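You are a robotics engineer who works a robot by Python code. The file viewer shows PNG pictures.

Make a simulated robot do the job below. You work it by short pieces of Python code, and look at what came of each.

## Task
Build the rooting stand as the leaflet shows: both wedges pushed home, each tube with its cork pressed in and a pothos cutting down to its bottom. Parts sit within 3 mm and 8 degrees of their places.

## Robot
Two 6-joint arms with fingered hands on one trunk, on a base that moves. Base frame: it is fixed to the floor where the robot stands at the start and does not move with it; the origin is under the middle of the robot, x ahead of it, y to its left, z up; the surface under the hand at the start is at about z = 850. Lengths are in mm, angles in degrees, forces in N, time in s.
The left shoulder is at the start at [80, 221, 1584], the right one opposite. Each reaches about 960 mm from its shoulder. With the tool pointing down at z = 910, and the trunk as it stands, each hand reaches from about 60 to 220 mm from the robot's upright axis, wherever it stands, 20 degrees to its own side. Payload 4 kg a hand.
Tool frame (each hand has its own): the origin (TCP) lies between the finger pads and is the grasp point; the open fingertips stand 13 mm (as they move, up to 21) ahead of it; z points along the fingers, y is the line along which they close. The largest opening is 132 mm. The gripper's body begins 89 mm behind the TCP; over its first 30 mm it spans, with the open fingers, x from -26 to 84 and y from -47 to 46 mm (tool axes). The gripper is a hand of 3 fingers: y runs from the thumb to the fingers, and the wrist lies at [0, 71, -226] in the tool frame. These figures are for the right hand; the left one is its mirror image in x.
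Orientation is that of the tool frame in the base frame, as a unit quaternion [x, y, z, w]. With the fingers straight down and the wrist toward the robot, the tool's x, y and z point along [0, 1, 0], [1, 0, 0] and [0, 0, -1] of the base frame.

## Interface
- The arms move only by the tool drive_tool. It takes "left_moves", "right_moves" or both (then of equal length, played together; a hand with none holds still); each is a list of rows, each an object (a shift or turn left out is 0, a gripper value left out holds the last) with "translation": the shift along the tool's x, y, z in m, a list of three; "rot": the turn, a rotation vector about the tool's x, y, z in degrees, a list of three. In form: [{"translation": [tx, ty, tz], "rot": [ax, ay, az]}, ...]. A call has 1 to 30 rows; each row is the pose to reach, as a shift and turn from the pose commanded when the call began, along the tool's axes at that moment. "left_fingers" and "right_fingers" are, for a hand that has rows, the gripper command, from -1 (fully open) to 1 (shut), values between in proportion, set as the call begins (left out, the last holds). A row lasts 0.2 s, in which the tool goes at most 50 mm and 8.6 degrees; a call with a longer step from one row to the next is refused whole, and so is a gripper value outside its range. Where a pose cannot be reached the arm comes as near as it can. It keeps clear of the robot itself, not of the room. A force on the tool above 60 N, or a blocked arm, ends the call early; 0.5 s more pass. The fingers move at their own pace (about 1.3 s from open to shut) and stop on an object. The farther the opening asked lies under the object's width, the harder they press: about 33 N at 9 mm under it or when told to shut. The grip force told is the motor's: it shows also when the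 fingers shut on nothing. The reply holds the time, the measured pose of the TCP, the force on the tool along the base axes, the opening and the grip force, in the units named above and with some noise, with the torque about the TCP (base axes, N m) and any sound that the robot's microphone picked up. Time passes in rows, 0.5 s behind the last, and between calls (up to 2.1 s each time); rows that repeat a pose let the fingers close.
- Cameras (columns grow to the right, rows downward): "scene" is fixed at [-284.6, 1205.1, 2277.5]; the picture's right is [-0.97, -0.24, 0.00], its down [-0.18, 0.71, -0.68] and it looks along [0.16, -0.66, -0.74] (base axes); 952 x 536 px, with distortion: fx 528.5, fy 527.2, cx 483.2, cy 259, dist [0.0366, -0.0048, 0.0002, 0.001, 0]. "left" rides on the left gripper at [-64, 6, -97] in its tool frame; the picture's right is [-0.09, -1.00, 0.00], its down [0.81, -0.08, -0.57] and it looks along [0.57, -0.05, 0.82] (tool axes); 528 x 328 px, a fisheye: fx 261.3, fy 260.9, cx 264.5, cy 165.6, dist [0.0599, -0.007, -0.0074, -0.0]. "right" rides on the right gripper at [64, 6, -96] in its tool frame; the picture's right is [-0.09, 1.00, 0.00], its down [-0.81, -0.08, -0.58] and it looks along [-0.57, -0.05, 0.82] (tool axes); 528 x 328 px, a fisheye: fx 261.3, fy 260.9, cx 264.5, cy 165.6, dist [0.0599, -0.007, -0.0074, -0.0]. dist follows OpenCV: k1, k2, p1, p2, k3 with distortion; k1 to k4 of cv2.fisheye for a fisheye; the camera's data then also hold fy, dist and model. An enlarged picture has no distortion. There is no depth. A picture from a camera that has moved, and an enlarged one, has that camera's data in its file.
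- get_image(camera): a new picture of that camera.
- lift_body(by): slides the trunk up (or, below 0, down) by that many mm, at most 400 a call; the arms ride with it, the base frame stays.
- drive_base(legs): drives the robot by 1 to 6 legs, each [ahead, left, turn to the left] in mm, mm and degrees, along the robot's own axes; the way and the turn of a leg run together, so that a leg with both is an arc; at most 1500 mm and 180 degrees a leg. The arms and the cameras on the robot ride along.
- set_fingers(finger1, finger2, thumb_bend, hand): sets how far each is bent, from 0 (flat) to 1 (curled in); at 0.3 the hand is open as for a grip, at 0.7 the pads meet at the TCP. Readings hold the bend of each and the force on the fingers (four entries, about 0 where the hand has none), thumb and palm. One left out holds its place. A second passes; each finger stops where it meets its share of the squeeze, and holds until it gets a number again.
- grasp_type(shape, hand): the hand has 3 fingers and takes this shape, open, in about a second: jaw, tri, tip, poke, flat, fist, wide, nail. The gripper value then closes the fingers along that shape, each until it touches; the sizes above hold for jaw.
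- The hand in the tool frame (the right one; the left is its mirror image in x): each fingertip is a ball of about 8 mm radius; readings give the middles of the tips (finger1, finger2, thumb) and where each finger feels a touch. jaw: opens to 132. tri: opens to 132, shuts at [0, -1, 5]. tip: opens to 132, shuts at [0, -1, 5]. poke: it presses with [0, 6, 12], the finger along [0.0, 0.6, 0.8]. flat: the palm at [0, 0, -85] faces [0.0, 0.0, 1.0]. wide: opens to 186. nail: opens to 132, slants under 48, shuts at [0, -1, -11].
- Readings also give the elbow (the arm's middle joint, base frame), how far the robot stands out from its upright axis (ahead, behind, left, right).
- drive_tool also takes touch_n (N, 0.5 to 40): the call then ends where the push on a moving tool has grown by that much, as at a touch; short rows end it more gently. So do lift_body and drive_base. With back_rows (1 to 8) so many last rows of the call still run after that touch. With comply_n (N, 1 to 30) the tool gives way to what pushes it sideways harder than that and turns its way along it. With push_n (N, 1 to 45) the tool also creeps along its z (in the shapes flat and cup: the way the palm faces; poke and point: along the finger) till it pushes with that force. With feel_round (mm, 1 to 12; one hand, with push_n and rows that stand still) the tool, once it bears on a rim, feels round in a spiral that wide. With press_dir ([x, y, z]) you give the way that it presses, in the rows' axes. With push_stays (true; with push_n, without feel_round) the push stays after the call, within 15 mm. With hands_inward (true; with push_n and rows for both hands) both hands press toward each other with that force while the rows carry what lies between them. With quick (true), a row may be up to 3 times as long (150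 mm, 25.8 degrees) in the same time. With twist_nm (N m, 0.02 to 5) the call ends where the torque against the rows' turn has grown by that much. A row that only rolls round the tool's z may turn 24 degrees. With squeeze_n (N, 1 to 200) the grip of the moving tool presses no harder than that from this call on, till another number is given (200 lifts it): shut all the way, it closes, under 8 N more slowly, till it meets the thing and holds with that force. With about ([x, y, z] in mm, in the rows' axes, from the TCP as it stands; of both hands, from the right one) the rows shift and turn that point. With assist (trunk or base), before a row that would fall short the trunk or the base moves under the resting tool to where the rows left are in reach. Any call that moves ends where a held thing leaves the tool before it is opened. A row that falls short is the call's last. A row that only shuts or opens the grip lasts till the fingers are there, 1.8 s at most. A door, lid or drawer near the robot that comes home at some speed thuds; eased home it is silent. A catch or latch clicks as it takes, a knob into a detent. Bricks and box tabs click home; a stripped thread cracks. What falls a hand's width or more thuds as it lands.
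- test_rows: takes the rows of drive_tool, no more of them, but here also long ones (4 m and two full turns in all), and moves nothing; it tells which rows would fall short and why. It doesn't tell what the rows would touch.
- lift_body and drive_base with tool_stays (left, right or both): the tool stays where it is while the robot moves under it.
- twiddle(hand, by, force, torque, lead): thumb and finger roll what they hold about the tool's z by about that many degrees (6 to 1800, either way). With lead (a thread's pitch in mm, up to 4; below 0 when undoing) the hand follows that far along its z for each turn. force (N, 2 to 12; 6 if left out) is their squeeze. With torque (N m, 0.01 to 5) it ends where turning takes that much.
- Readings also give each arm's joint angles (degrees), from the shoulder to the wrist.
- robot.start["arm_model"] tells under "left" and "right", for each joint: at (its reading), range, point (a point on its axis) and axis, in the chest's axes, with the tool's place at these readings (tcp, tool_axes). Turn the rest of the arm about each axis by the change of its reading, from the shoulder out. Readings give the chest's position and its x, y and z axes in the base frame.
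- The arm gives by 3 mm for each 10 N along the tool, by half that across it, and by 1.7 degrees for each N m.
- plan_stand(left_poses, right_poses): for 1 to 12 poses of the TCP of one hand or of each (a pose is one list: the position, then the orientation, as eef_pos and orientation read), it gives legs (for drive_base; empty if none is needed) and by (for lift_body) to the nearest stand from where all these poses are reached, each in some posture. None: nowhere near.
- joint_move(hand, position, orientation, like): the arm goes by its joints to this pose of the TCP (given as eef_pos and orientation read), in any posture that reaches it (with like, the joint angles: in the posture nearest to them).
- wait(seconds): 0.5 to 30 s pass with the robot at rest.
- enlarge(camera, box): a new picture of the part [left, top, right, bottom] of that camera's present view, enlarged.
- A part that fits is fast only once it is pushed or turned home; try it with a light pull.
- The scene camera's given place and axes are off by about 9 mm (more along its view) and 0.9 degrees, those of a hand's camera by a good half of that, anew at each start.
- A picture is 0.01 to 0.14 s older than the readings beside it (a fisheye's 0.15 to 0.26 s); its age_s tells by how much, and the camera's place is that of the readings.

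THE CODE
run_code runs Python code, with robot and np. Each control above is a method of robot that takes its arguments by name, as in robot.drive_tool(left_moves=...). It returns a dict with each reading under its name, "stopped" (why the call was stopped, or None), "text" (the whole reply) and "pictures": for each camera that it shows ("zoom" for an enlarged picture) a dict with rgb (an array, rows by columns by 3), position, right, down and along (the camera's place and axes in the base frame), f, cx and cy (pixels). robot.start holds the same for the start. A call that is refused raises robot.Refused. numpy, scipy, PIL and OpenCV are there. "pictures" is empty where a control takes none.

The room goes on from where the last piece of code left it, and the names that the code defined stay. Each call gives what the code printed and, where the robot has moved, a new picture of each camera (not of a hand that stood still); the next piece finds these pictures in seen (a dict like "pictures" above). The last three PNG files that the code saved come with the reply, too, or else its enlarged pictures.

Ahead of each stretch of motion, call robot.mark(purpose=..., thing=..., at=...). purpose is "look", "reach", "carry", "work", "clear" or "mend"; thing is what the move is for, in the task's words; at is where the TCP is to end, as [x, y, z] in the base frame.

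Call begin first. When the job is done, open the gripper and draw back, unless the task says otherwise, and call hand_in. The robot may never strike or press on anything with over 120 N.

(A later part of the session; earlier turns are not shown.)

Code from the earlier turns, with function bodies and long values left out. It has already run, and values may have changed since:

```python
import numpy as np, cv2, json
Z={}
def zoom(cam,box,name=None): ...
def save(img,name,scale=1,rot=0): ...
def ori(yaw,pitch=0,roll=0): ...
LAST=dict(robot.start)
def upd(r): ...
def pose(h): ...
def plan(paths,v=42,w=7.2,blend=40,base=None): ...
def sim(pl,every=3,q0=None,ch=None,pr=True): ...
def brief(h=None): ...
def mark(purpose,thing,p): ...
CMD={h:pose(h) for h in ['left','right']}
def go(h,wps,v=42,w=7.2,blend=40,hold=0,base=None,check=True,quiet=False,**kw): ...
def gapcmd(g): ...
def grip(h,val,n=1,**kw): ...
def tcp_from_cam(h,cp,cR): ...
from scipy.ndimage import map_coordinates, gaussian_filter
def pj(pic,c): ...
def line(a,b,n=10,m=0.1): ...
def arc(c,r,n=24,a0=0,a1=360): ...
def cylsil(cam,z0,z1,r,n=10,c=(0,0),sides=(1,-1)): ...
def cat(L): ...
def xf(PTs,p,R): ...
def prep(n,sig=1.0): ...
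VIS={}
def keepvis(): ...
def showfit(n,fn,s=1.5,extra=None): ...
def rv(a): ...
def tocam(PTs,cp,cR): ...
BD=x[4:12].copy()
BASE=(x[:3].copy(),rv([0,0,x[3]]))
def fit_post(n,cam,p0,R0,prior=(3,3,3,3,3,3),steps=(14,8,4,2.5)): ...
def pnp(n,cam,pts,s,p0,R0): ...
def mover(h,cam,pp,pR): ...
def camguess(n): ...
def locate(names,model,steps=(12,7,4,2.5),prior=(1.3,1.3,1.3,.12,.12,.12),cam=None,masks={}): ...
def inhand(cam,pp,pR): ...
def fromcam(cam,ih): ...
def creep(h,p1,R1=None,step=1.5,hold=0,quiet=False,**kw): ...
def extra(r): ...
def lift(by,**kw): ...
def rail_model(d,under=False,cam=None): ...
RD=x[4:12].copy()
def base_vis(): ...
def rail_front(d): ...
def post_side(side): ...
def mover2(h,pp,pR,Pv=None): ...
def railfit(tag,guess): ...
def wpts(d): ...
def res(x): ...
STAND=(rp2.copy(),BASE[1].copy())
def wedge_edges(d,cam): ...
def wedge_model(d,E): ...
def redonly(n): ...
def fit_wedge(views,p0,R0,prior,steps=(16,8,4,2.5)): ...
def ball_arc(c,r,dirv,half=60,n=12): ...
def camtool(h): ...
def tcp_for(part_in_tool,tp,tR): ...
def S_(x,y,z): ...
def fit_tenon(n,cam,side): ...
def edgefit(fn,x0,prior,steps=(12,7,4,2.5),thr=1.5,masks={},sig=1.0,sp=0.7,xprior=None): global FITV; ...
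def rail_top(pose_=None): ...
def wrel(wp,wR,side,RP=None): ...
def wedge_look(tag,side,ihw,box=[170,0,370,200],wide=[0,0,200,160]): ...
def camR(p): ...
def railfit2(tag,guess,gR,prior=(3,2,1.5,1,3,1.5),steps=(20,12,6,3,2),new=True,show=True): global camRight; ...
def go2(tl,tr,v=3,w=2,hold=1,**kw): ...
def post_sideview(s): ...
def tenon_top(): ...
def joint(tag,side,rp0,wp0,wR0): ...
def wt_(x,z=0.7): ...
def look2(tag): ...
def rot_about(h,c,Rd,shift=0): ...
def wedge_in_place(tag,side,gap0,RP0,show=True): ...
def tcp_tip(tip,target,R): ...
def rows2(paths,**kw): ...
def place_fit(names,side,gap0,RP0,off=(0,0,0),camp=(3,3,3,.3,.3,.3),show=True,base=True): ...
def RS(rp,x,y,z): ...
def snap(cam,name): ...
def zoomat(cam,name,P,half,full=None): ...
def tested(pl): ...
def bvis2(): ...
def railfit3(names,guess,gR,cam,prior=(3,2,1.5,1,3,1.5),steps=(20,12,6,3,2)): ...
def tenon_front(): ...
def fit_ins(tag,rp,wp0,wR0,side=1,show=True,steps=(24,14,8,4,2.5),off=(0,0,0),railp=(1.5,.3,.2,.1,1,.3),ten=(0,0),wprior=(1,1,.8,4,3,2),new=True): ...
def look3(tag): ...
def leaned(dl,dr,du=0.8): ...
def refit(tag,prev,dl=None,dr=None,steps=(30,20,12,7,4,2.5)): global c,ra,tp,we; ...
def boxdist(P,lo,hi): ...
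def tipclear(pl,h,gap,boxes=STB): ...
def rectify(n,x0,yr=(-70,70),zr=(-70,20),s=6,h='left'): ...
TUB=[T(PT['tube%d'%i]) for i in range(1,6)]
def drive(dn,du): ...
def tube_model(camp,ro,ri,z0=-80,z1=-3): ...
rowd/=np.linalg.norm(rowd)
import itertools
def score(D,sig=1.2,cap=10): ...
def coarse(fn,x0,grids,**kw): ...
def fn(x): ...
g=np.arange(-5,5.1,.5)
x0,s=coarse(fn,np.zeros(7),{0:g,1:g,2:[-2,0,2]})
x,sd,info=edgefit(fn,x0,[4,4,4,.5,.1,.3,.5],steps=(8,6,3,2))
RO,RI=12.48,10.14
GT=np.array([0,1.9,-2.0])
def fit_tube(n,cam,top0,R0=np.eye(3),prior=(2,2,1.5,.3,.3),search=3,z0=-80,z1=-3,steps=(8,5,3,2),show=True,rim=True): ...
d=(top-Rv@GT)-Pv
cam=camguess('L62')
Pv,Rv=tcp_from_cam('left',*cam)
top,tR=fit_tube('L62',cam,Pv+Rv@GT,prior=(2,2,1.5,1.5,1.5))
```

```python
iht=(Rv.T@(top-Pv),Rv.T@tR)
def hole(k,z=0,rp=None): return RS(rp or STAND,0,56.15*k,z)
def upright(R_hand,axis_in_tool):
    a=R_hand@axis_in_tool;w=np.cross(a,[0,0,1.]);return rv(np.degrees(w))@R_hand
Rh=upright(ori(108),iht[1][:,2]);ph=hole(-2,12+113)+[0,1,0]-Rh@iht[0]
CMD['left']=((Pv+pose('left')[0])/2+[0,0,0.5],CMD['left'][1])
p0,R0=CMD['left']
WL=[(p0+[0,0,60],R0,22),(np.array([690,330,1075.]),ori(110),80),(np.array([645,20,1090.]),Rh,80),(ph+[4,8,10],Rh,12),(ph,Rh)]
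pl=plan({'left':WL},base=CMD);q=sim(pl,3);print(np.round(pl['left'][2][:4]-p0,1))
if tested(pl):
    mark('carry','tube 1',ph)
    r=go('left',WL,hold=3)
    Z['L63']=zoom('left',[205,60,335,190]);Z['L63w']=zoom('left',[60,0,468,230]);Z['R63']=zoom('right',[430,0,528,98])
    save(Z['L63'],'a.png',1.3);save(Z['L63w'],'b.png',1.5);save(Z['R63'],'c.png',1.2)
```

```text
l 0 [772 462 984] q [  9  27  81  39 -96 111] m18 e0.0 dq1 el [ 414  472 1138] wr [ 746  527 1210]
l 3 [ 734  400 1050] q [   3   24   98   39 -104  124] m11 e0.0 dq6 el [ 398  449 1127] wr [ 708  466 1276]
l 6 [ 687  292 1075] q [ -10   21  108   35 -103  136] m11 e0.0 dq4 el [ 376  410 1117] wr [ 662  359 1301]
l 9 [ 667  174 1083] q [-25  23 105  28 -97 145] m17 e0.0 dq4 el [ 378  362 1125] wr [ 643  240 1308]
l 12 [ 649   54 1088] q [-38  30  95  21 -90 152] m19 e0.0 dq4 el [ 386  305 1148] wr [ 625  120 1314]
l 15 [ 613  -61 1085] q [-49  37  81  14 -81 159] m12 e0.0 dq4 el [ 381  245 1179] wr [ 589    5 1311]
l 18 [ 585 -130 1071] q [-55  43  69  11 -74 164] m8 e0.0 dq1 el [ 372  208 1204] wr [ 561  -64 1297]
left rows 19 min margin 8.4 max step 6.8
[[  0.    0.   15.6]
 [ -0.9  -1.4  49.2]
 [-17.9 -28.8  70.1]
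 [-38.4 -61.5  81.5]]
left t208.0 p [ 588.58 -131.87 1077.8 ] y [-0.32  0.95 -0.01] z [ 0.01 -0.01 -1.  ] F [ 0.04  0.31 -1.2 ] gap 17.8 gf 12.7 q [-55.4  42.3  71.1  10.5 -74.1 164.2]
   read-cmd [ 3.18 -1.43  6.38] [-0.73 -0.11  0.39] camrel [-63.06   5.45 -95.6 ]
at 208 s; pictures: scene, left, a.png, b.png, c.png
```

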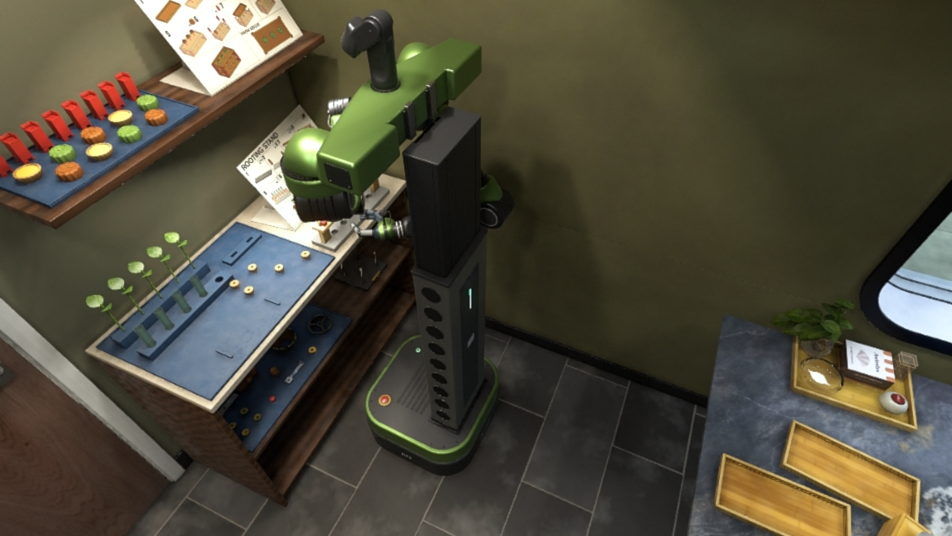

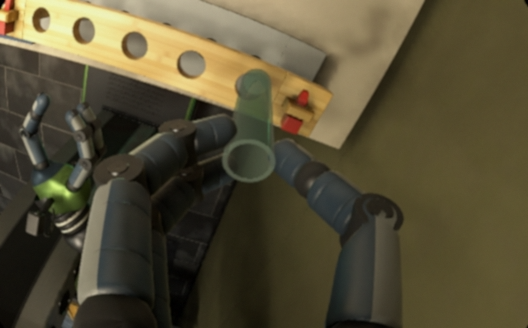

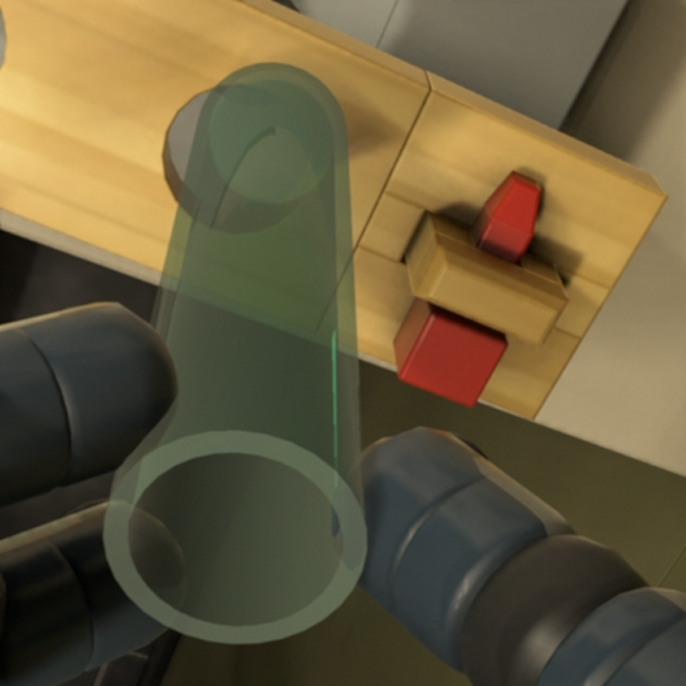

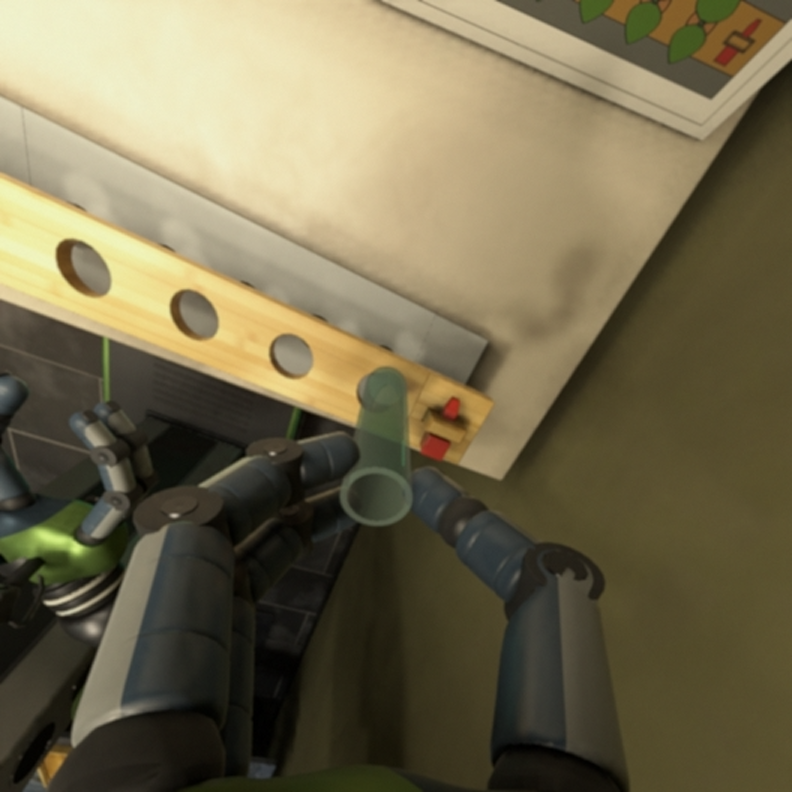

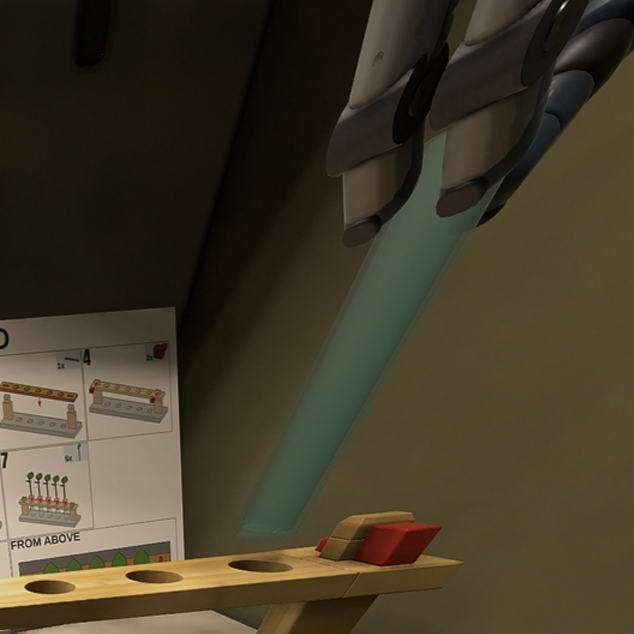

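```python
def Rshots(tag):
    Z['R%sa'%tag]=zoom('right',[130,20,330,220]);Z['R%sb'%tag]=zoom('right',[368,20,528,180]);return ['R%sa'%tag,'R%sb'%tag]
def bvis3():
    hw,hl,pit,rh=BD[:4]
    return xf(cat([line((hw,-150,0),(hw,130,0),40),line((-hw,-186,0),(-hw,-70,0),24),line((-hw,60,0),(-hw,95,0),10),line((-hw,-hl,0),(0,-hl,0),10)]+[arc((0,pit*k,0),rh,24) for k in (-2,1,2)]),*BASE)
RN=Rshots('63')
camRight=locate(RN,bvis3(),prior=(3,3,2,.2,.2,.2),steps=(24,14,8,4,2.5))
rp=railfit3(RN,STAND[0]+[0,1,0],STAND[1],camRight);showfit(RN[0],'a.png',1.3);showfit(RN[1],'b.png',1.3);VIS.clear()
zoomat('right','R63',hole(-2,12),22);save(Z['R63'],'c.png',1.3)
```

```text
cam [-2.98 -0.87 -0.88  0.05 -0.05  0.  ] [0.29 0.48 0.49 0.07 0.08 0.09] n=132/312 in=126 med=0.11
rail [583.62 -15.9  950.63] [0.12 0.09 0.02] n=243/580 in=233 med=0.24
at 208 s; pictures: a.png, b.png, c.png
```

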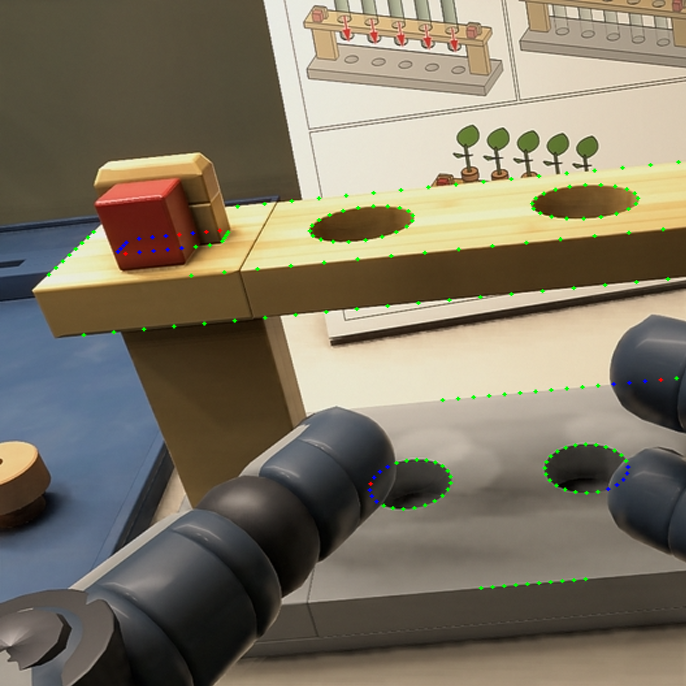

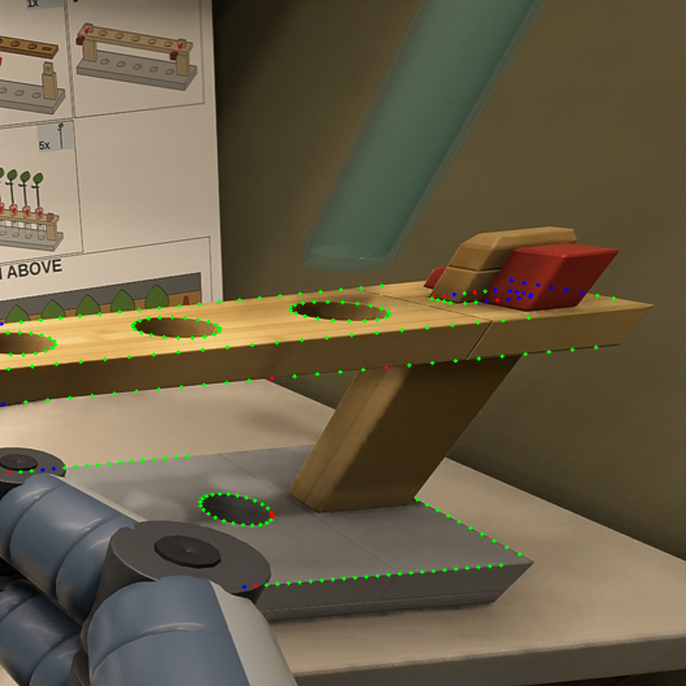

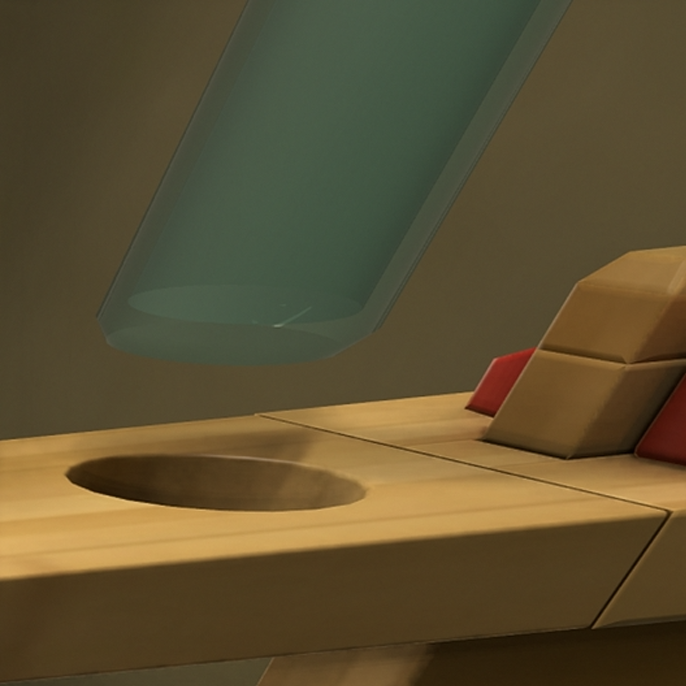

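```python
def near_arc(camp,z,r,half=70,n=16):
    a=np.degrees(np.arctan2(camp[1],camp[0]));return arc((0,0,z),r,n,a-half,a+half)
def stand_left(ra,free=(-2,-1,0,1,2)):
    hw,hl=BD[:2];bm=xf(cat([line((hw,-186,0),(hw,186,0),70,.01),line((30,-hl,0),(hw,-hl,0),6),line((30,hl,0),(hw,hl,0),6)]),*BASE)
    rt=cat([line((25.05,-186,0),(25.05,186,0),70,.01),line((-25.05,-186,0),(-25.05,186,0),70,.01),line((-25,-186.6,0),(25,-186.6,0),12),line((-25,186.6,0),(25,186.6,0),12)]+[arc((0,RD[2]*k,0),RD[3],28) for k in free])
    return cat([bm,xf(rt,*ra)])
def locL(names,ra,free,off=(0,0,0),search=5):
    cp,cR=camguess(names[0]);cp=cp+np.array(off,float);m=stand_left(ra,free)
    def fn(x): return {n:tocam(m,cp+x[:3],rv(x[3:])@cR) for n in names}
    g=np.arange(-search,search+.1,1.);x0,s=coarse(fn,np.zeros(6),{0:g,1:g},sig=2)
    x,sd,info=edgefit(fn,x0,[3,3,3,.25,.25,.25],steps=(14,8,4,2.5));keepvis();print('camL',(x[:3]+off).round(2),x[3:].round(2),sd[:3].round(2),info)
    return cp+x[:3],rv(x[3:])@cR
TL=112.0
def fit_tube2(nL,cL,nR,cR_,top0,R0,fitL=False,steps=(14,8,4,2.5),zvis=None):
    def parts(x): return top0+x[:3],rv([x[3],x[4],0])@R0,TL+x[5]
    def fn(x):
        tp_,R,L=parts(x);a=R.T@(cL[0]-tp_);b=R.T@(cR_[0]-tp_);zb=-L+3 if zvis is None else zvis
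        mL=[tube_model(a,RO,RI,zb,-25)]+([near_arc(a,-L+2,RO)] if zvis is None else [])
        D={nL:tocam(xf(cat(mL),tp_,R),*cL)}
        mR=xf(cat([cylsil(b,-L+3,-20,RO,40),near_arc(b,-L,10.5,55,12)]),tp_,R)
        for n in nR: D[n]=tocam(mR,*cR_)
        return D
    x,sd,info=edgefit(fn,np.zeros(6),[1,1,1,1,1,3 if fitL else .05],steps=steps,thr=1.0);keepvis();tp_,R,L=parts(x)
    print('tube',x.round(2),sd.round(2),info,'L',L);return tp_,R,L
Z['L63x']=zoom('left',[0,0,200,130]);Z['L63y']=zoom('left',[170,10,350,150])
cL=locL(['L63x','L63y'],rp,(-2,-1,0,1,2));showfit('L63y','b.png',1.3);VIS.clear()
Pv,Rv=tcp_from_cam('left',*cL);top0,R0_=Pv+Rv@iht[0],Rv@iht[1]
top,tR,L_=fit_tube2('L63',cL,['R63','R63b'],camRight,top0,R0_,fitL=True,steps=(30,18,10,5,3));showfit('L63','a.png',1.3);showfit('R63','c.png',1.3);VIS.clear()
def trel(top,tR,k,rp):
    b=top-tR[:,2]*TL;print('bottom rel rail hole',rp[1].T@(b-hole(k,0,rp)),'top',rp[1].T@(top-hole(k,0,rp)),'base hole rel rail hole',rp[1].T@(RS(BASE,0,56.15*k,0)-hole(k,0,rp)))
TL=L_;trel(top,tR,-2,rp);print('in tool',Rv.T@(top-Pv),Rv.T@tR[:,2],iht[0],iht[1][:,2],'Pv',Pv,CMD['left'][0])
```

```text
camL [ 5.21 -1.77  0.01] [0.08 0.23 0.11] [0.2  0.19 0.12] n=419/772 in=381 med=0.30
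tube [ 0.08 -0.45  0.25  0.27 -1.81  0.08] [0.05 0.02 0.08 0.02 0.04 0.08] n=208/300 in=188 med=0.23 L 112.08245660979546
bottom rel rail hole [ 9.96 -2.87 16.53] top [  6.25  -2.05 128.55] base hole rel rail hole [  0.33  -0.9  -81.99]
in tool [-0.95  2.01 -4.4 ] [ 0.02  0.01 -1.  ] [-1.01  2.46 -4.15] [-0.01  0.   -1.  ] Pv [ 591.03 -132.67 1074.55] [ 585.4  -130.44 1071.42]
at 208 s; pictures: b.png, a.png, c.png
```

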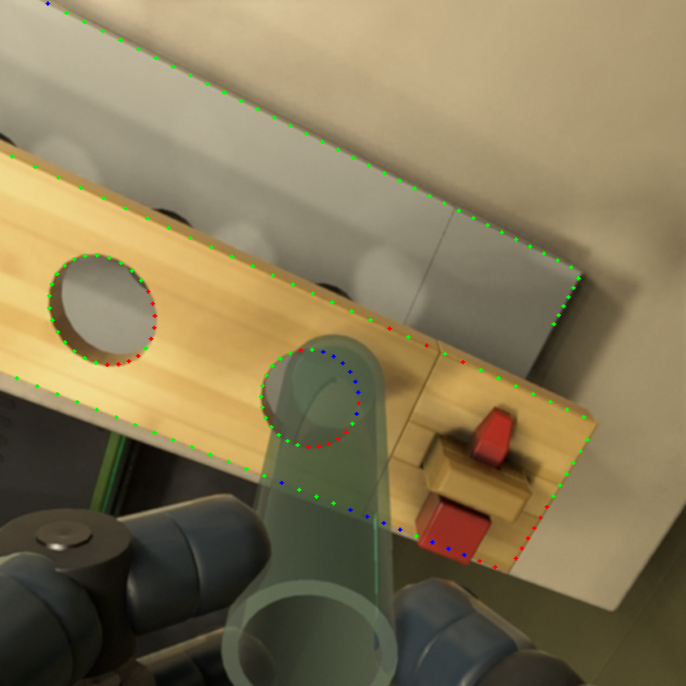

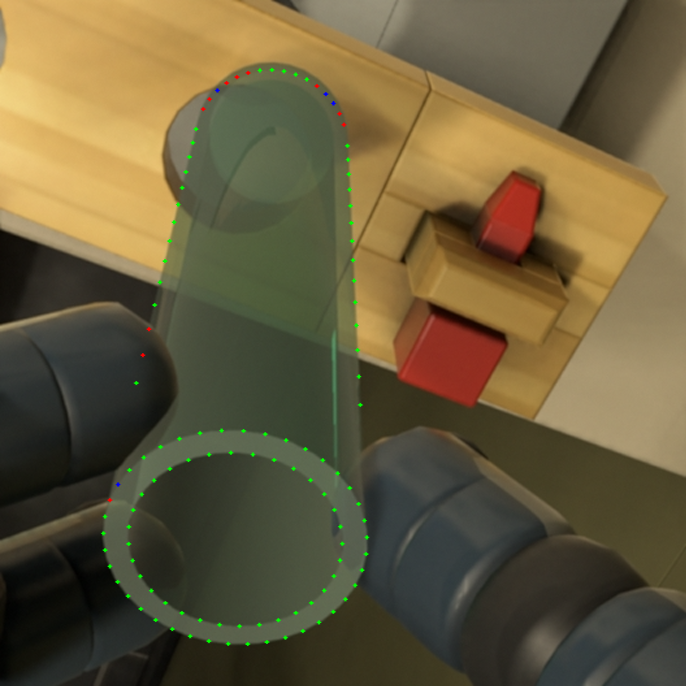

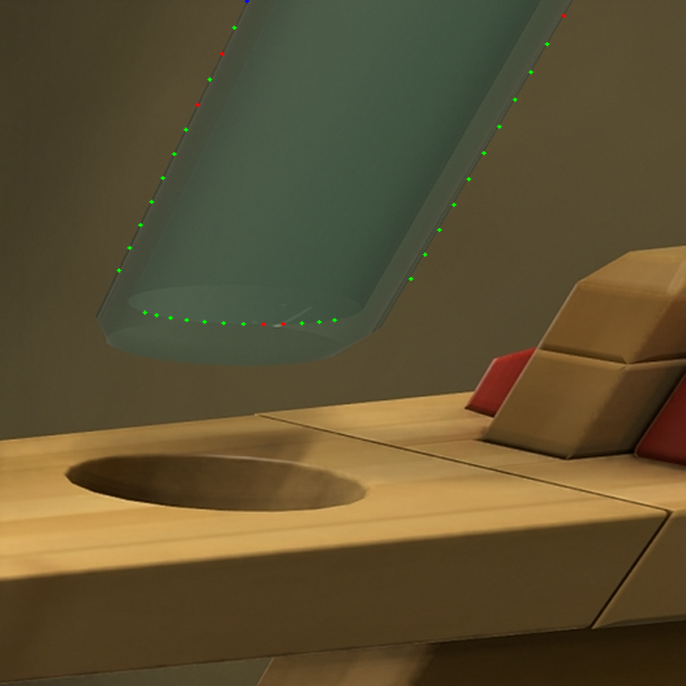

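```python
TL=116.3
top,tR,L_=fit_tube2('L63',cL,['R63','R63b'],camRight,top,tR,fitL=True,steps=(10,6,4,2.5));showfit('L63','a.png',1.3);showfit('R63','c.png',1.3);VIS.clear()
TL=L_;trel(top,tR,-2,rp);print('in tool',Rv.T@(top-Pv),Rv.T@tR[:,2])
```

```text
tube [-0.   -0.   -0.   -0.01 -0.02 -0.14] [0.05 0.02 0.08 0.02 0.03 0.08] n=214/300 in=203 med=0.19 L 116.15801211644147
bottom rel rail hole [10.14 -2.93 12.45] top [  6.25  -2.05 128.54] base hole rel rail hole [  0.33  -0.9  -81.99]
in tool [-0.94  2.01 -4.39] [ 0.02  0.01 -1.  ]
at 208 s; pictures: a.png, c.png
```

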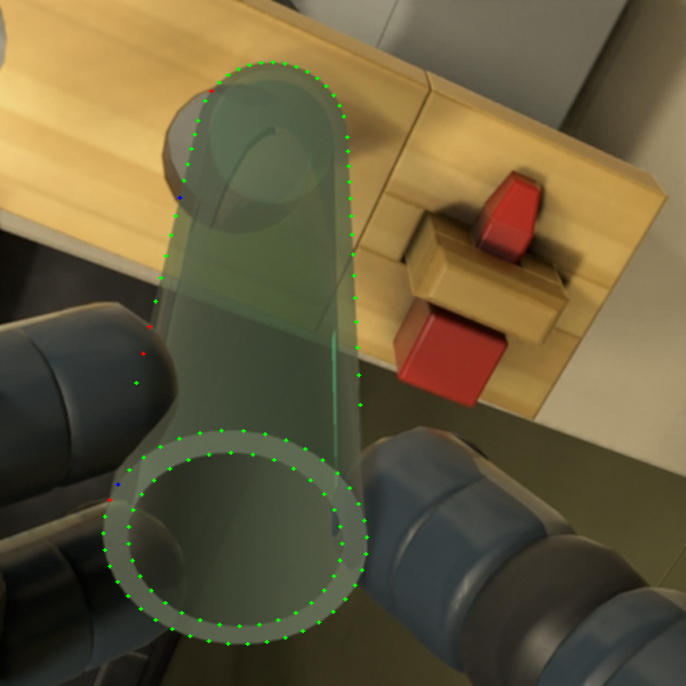

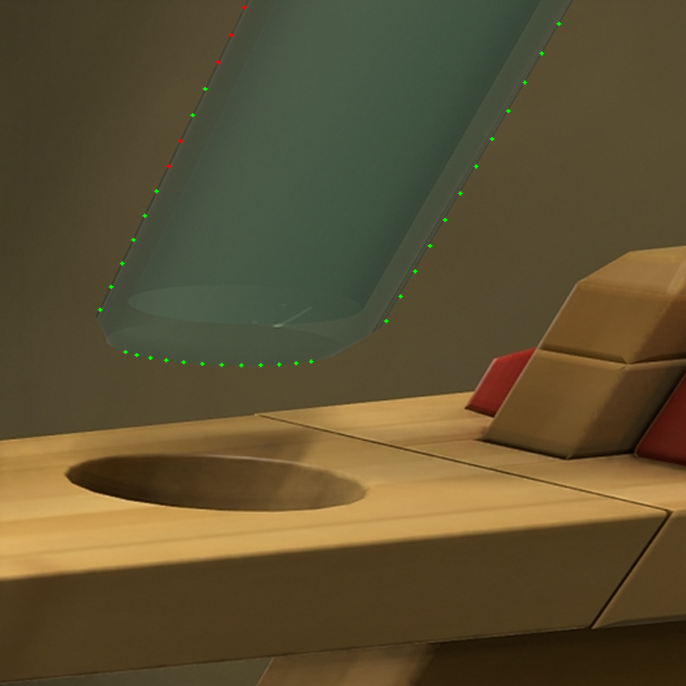

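```python
def axisline(k,rp):
    a=hole(k,0,rp);b=RS(BASE,0,56.15*k,0);d=(a-b)/np.linalg.norm(a-b);return a,d
def tube_goal(k,rp,hb,tR):
    """pose of the tube top with its bottom hb above the rail top"""
    a,d=axisline(k,rp);w=np.cross(tR[:,2],d);return a+d*(hb+TL),rv(np.degrees(w))@tR
mv=mover('left',cL,top,tR);P_,R_=mv(*tube_goal(-2,rp,3,tR));print(P_-CMD['left'][0])
r=go('left',[(P_+[0,0,4],R_,4),(P_,R_)],v=6,w=1.5,hold=3)
def tube_look(tag,k,free,ihprev,off,zvis=None,show=False):
    global cL,top,tR,Pv,Rv,rp,camRight
    Z['L'+tag]=zoom('left',[205,60,335,190]);Z['L%sx'%tag]=zoom('left',[0,0,200,130]);Z['L%sy'%tag]=zoom('left',[170,10,350,150]);Z['L%sz'%tag]=zoom('left',[328,40,528,240])
    RN=Rshots(tag);cam0=camguess(RN[0])
    camRight=locate(RN,bvis3(),prior=(1,1,1,.15,.15,.15),steps=(12,6,4,2.5),cam=camRight);rp=railfit3(RN,*rp,camRight,steps=(16,10,6,3,2));VIS.clear()
    cL=locL(['L%sx'%tag,'L%sy'%tag,'L%sz'%tag],rp,free,off=off);
    if show: showfit('L%sy'%tag,'b.png',1.2)
    VIS.clear()
    Pv,Rv=tcp_from_cam('left',*cL);t0,R0_=Pv+Rv@ihprev[0],Rv@ihprev[1]
    zoomat('right','R'+tag,t0-R0_[:,2]*(TL-12),24)
    top,tR,_=fit_tube2('L'+tag,cL,['R'+tag]+([RN[1]] if k<0 else [RN[0]] if k>0 else []),camRight,t0,R0_,steps=(16,10,6,4,2.5),zvis=zvis)
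    if show: showfit('L'+tag,'a.png',1.2);showfit('R'+tag,'c.png',1.2)
    VIS.clear();trel(top,tR,k,rp);print('Pv-CMD',(Pv-CMD['left'][0]).round(1),'in tool',(Rv.T@(top-Pv)).round(2),(Rv.T@tR[:,2]).round(4))
    return (Rv.T@(top-Pv),Rv.T@tR)
iht=(Rv.T@(top-Pv),Rv.T@tR)
iht=tube_look('64',-2,(-1,0,1,2),iht,(4,-1,0),show=True)
```

```text
[-6.9   3.3  -9.36]
left t209.5 p [ 582.67 -128.36 1066.6 ] y [-0.32  0.95 -0.  ] z [-0.02 -0.01 -1.  ] F [-0.45  0.72  0.1 ] gap 17.8 gf 12.2 q [-55.1  41.3  71.2  11.9 -74.  164.5]
   read-cmd [ 4.17 -1.22  4.54] [-0.47 -0.13  0.42] camrel [-63.46   5.8  -97.4 ]
cam [-0.04 -0.03  0.02  0.01 -0.    0.01] [0.25 0.38 0.4  0.05 0.07 0.07] n=136/312 in=127 med=0.11
rail [583.58 -15.91 950.65] [0.12 0.09 0.03] n=246/580 in=231 med=0.26
camL [ 4.8  -0.55 -0.53] [0.02 0.28 0.17] [0.19 0.17 0.1 ] n=410/1074 in=359 med=0.30
tube [ 0.01 -0.01  0.02  0.04 -0.11 -0.01] [0.03 0.02 0.04 0.02 0.03 0.04] n=229/300 in=214 med=0.19 L 116.1444648761781
bottom rel rail hole [0.78 1.75 2.68] top [  0.23   2.84 118.84] base hole rel rail hole [  0.36  -0.91 -81.99]
Pv-CMD [ 6.3 -0.7  2.8] in tool [-0.95  2.01 -4.42] [ 0.02  0.01 -1.  ]
at 210 s; pictures: scene, left, b.png, a.png, c.png
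```

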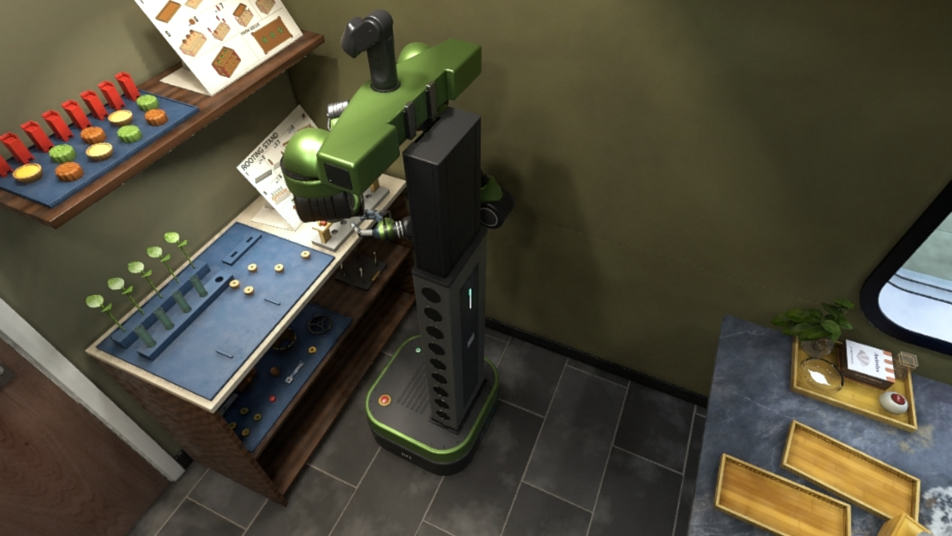

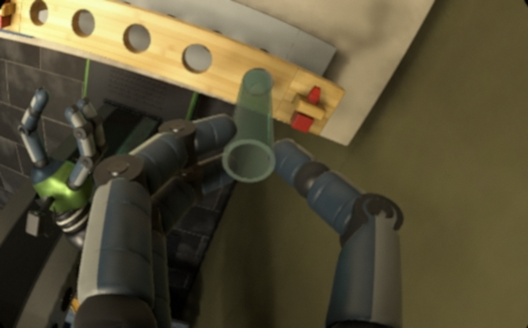

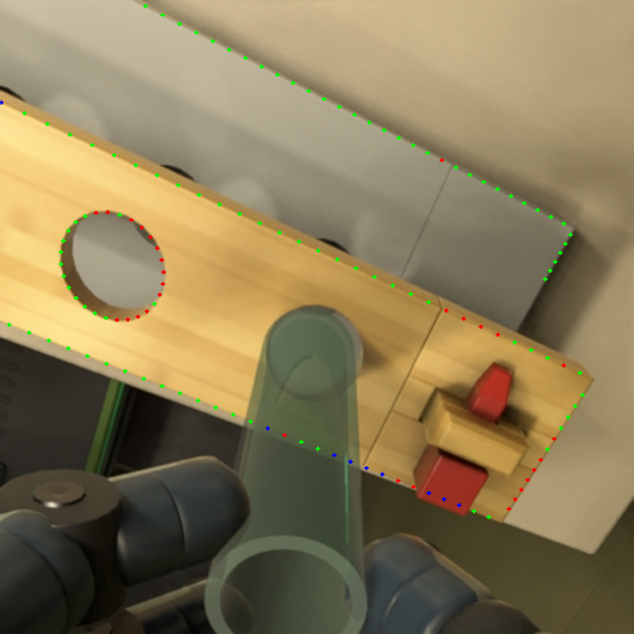

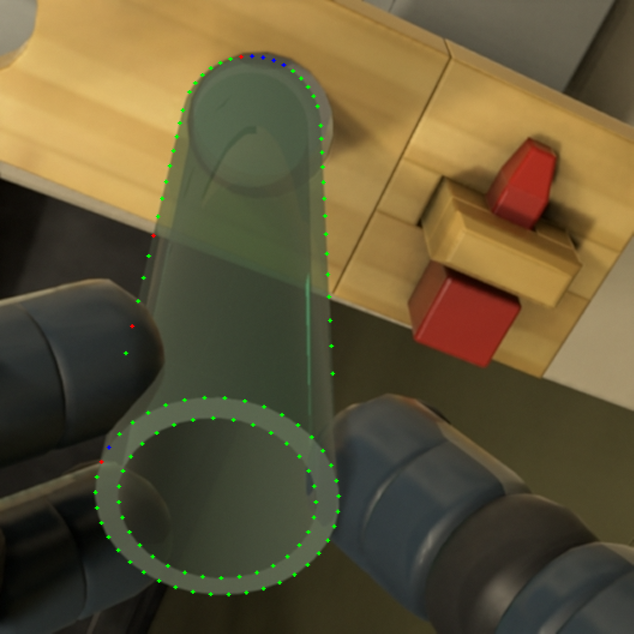

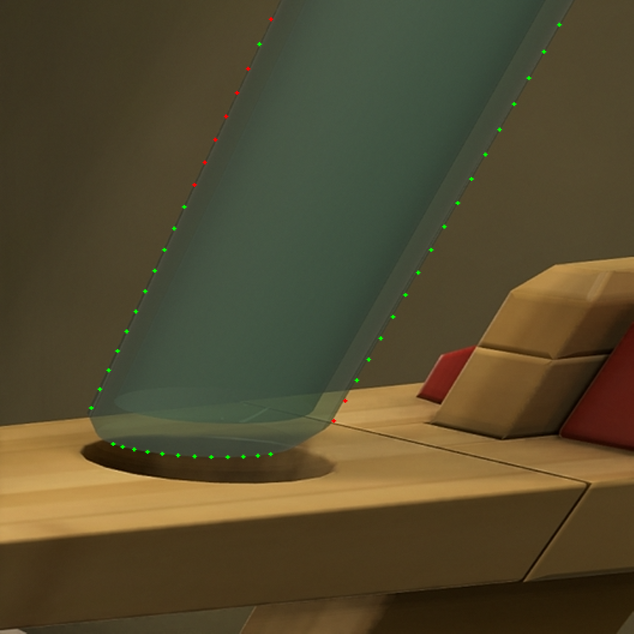

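```python
def descend(hbs,k,lat=(0,0),touch=3.0):
    mv=mover('left',cL,top,tR);W=[]
    for hb in hbs:
        P_,R_=mv(*tube_goal(k,rp,hb,tR));W.append((P_+[lat[0],lat[1],0],R_))
    r=rows2({'left':W},touch_n=touch);brief('left');return r,W
hbs=[2,0.5,-1.2,-3]+list(np.linspace(-3,-79,15)[1:])+list(np.arange(-80.6,-97,-1.6))
print(len(hbs));mark('carry','tube 1',hole(-2,18))
r,W=descend(hbs,-2)
print(LAST['left_fingertips'],LAST['left_finger forces'])
Z['R65']=zoom('right',[400,30,528,158]);Z['L65']=zoom('left',[170,60,350,240]);save(Z['R65'],'c.png',1.3);save(Z['L65'],'a.png',1.3)
```

```text
29
  >> ["stopped in row 6 (left hand): the force on the tool changed by as much as was asked; the commanded pose now lies on the row's line, as far along as the tool got"]
left t211.3 p [ 581.43 -129.33 1061.4 ] y [-0.32  0.95 -0.  ] z [-0.02 -0.01 -1.  ] F [-0.22  0.06  1.9 ] gap 16.3 gf 12.2 q [-55.3  41.2  70.4  11.9 -73.2 164.5]
[[-12.5, 17.5, 5.6], [12.3, 13.9, 4.4], [-0.5, -16.0, 4.1]] [7.2, 6.6, 0.0, 0.1, 10.8, 0.0]
at 211 s; pictures: scene, left, c.png, a.png
```

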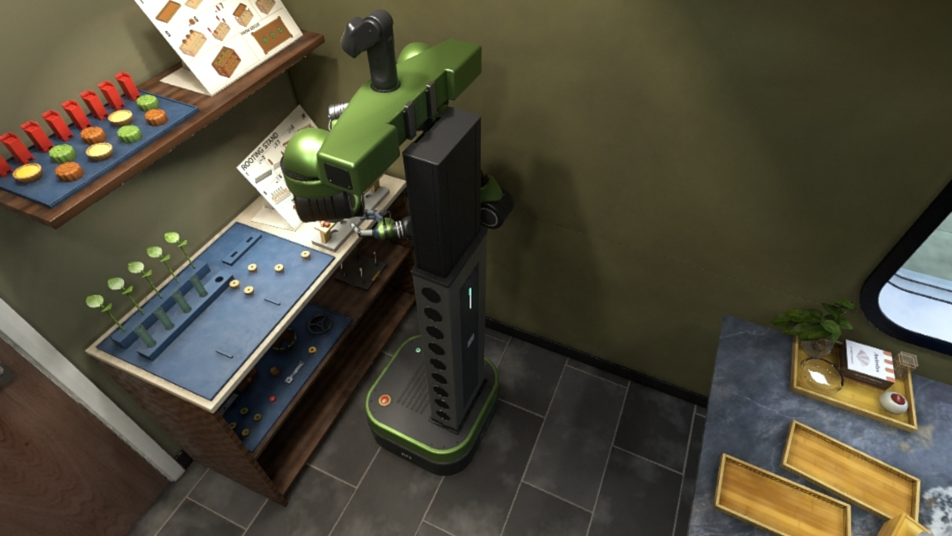

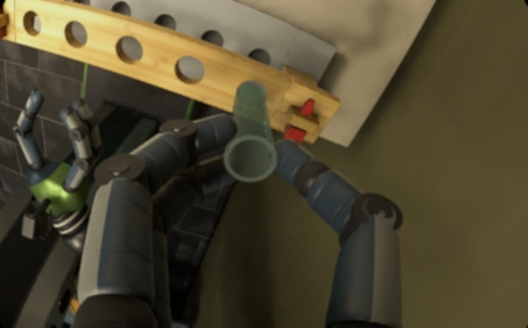

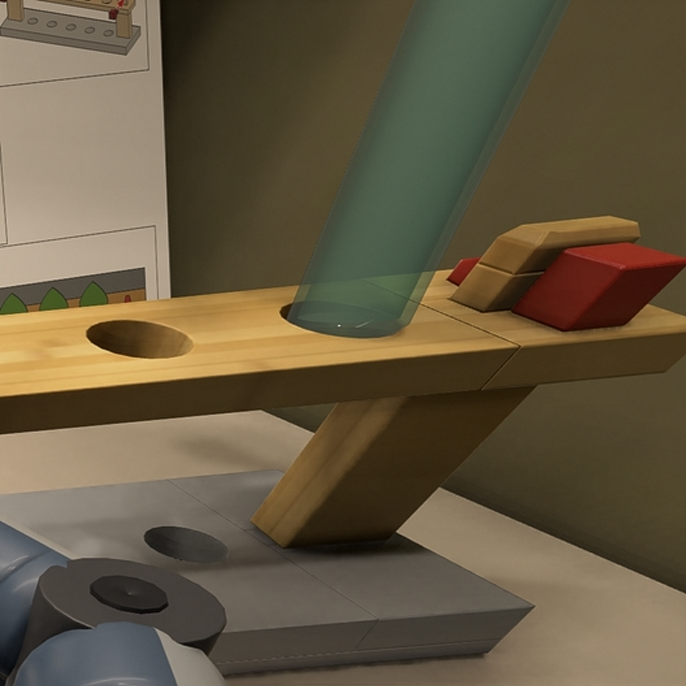

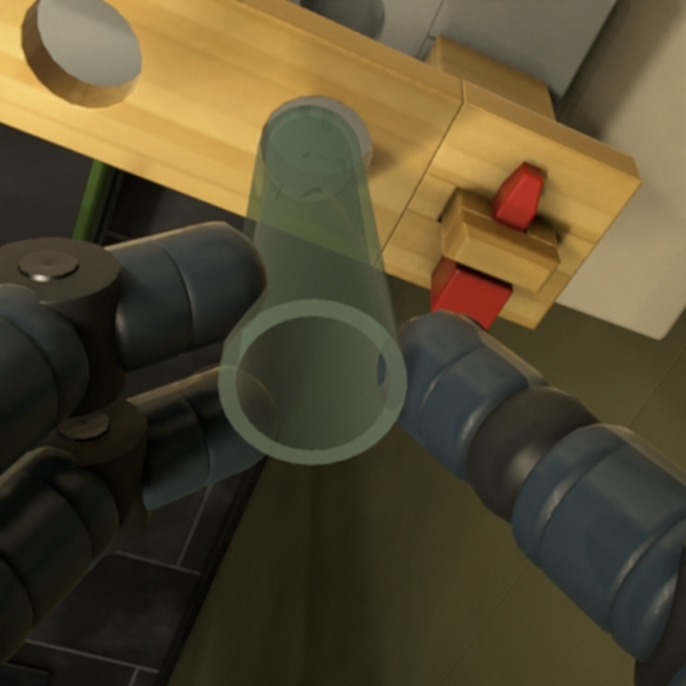

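```python
zoomat('right','R65z',hole(-2,0)+[-10,0,0],20);save(Z['R65z'],'c.png',1.3)
Z['L65z']=zoom('left',[222,70,282,130]);save(Z['L65z'],'a.png',1.3)
RN=Rshots('65');camRight=locate(RN,bvis3(),prior=(1,1,1,.15,.15,.15),steps=(12,6,4,2.5),cam=camRight);VIS.clear()
def fnr(x): 
    g=leaned(x[0],x[1],x[2]);g=(g[0]+[0,0,x[3]],g[1]);return {n:tocam(xf(rail_front(RD),*g),*camRight) for n in RN}
x0,s=coarse(fnr,[0,0,0,0],{0:np.arange(-16,1,1.5),1:np.arange(-18,1,1.5),2:np.arange(-6,7,1.5)},sig=2);print(x0,s)
rpl=railfit3(RN,*leaned(*x0[:3]),camRight,steps=(20,12,6,3,2));showfit(RN[1],'b.png',1.3);VIS.clear()
print(RS(rpl,0,160.4,0)-S_(0,160.4,0),RS(rpl,0,-160.4,0)-S_(0,-160.4,0))
```

```text
cam [-0.18  0.4  -0.04 -0.02  0.01  0.01] [0.25 0.38 0.4  0.06 0.07 0.07] n=135/312 in=125 med=0.11
[-11.5 -12.    1.5   0. ] 6.447065387459242
rail [573.19 -16.05 951.22] [ 0.2  -7.77  0.06] n=243/580 in=235 med=0.17
[-11.46   0.46   0.98] [-11.06   0.47   0.3 ]
at 211 s; pictures: c.png, a.png, b.png
```

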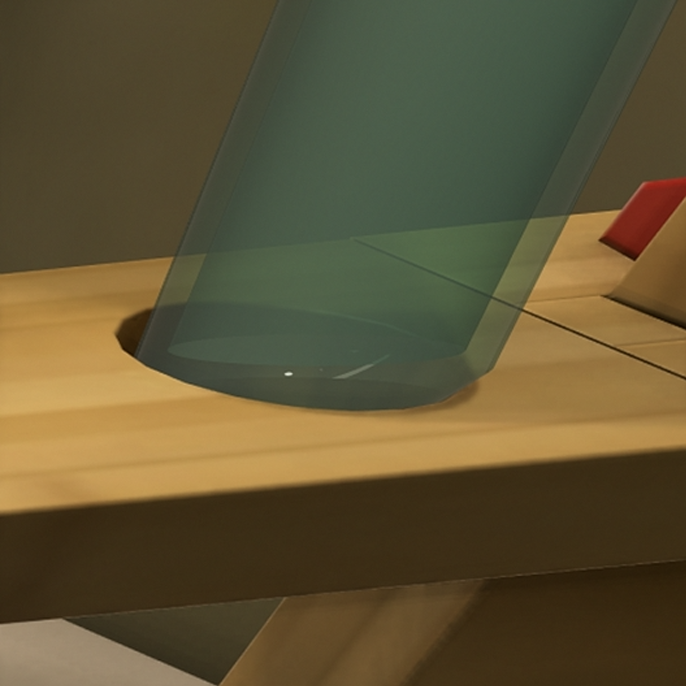

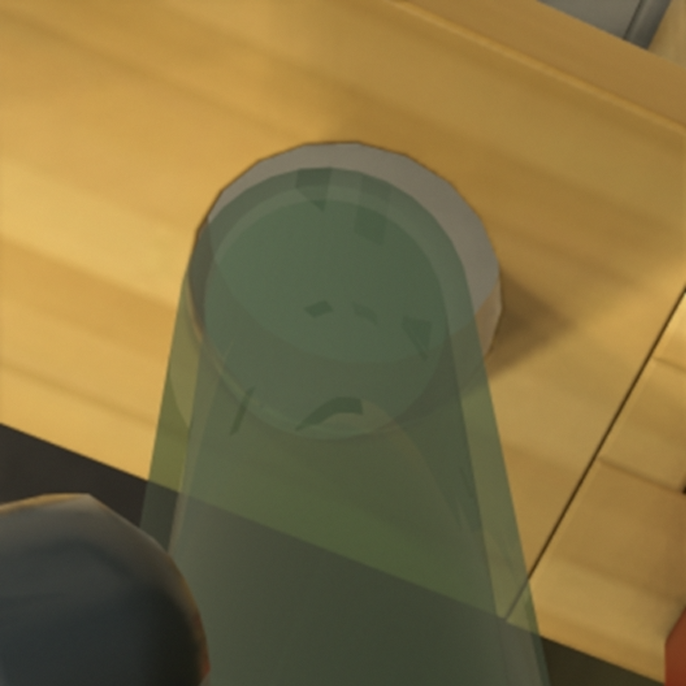

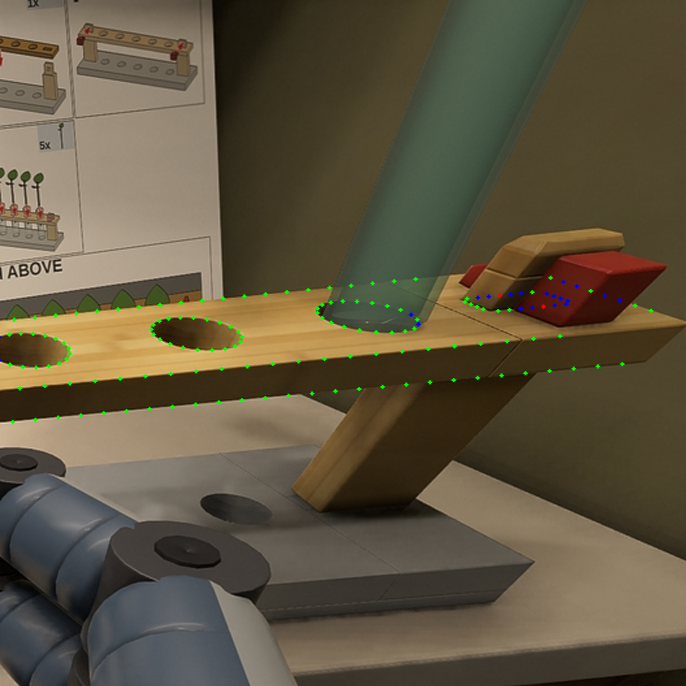

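```python
CMD['left']=(W[3][0]+[0,0,-0.5],W[3][1]);p0,R0=CMD['left']
mark('mend','tube 1: lift off the rim',pose('left')[0]+[0,0,10])
r=rows2({'left':[(p0+[0,0,z],R0) for z in (0.8,1.6,2.4,3.2,4,4.8,5.6,6.6,8,9.5,10.5,10.5,10.5)]},squeeze_n=18);brief('left');print(LAST['left_fingertips'],LAST['left_finger forces'])
Z['R66']=zoom('right',[400,30,528,158]);Z['L66']=zoom('left',[205,60,335,190]);save(Z['R66'],'c.png',1.3);save(Z['L66'],'a.png',1.3)
```

```text
left t214.1 p [ 582.2 -130.6 1070.1] y [-0.32  0.95 -0.  ] z [-0.02 -0.01 -1.  ] F [ 0.63 -0.08  0.1 ] gap 16.4 gf 18.0 q [-55.3  41.7  71.4  11.8 -74.5 164.8]
[[-11.9, 16.2, 4.4], [12.0, 14.0, 3.8], [-0.5, -16.0, 4.1]] [10.1, 8.2, 0.0, 0.1, 15.2, 0.1]
at 214 s; pictures: scene, left, c.png, a.png
```

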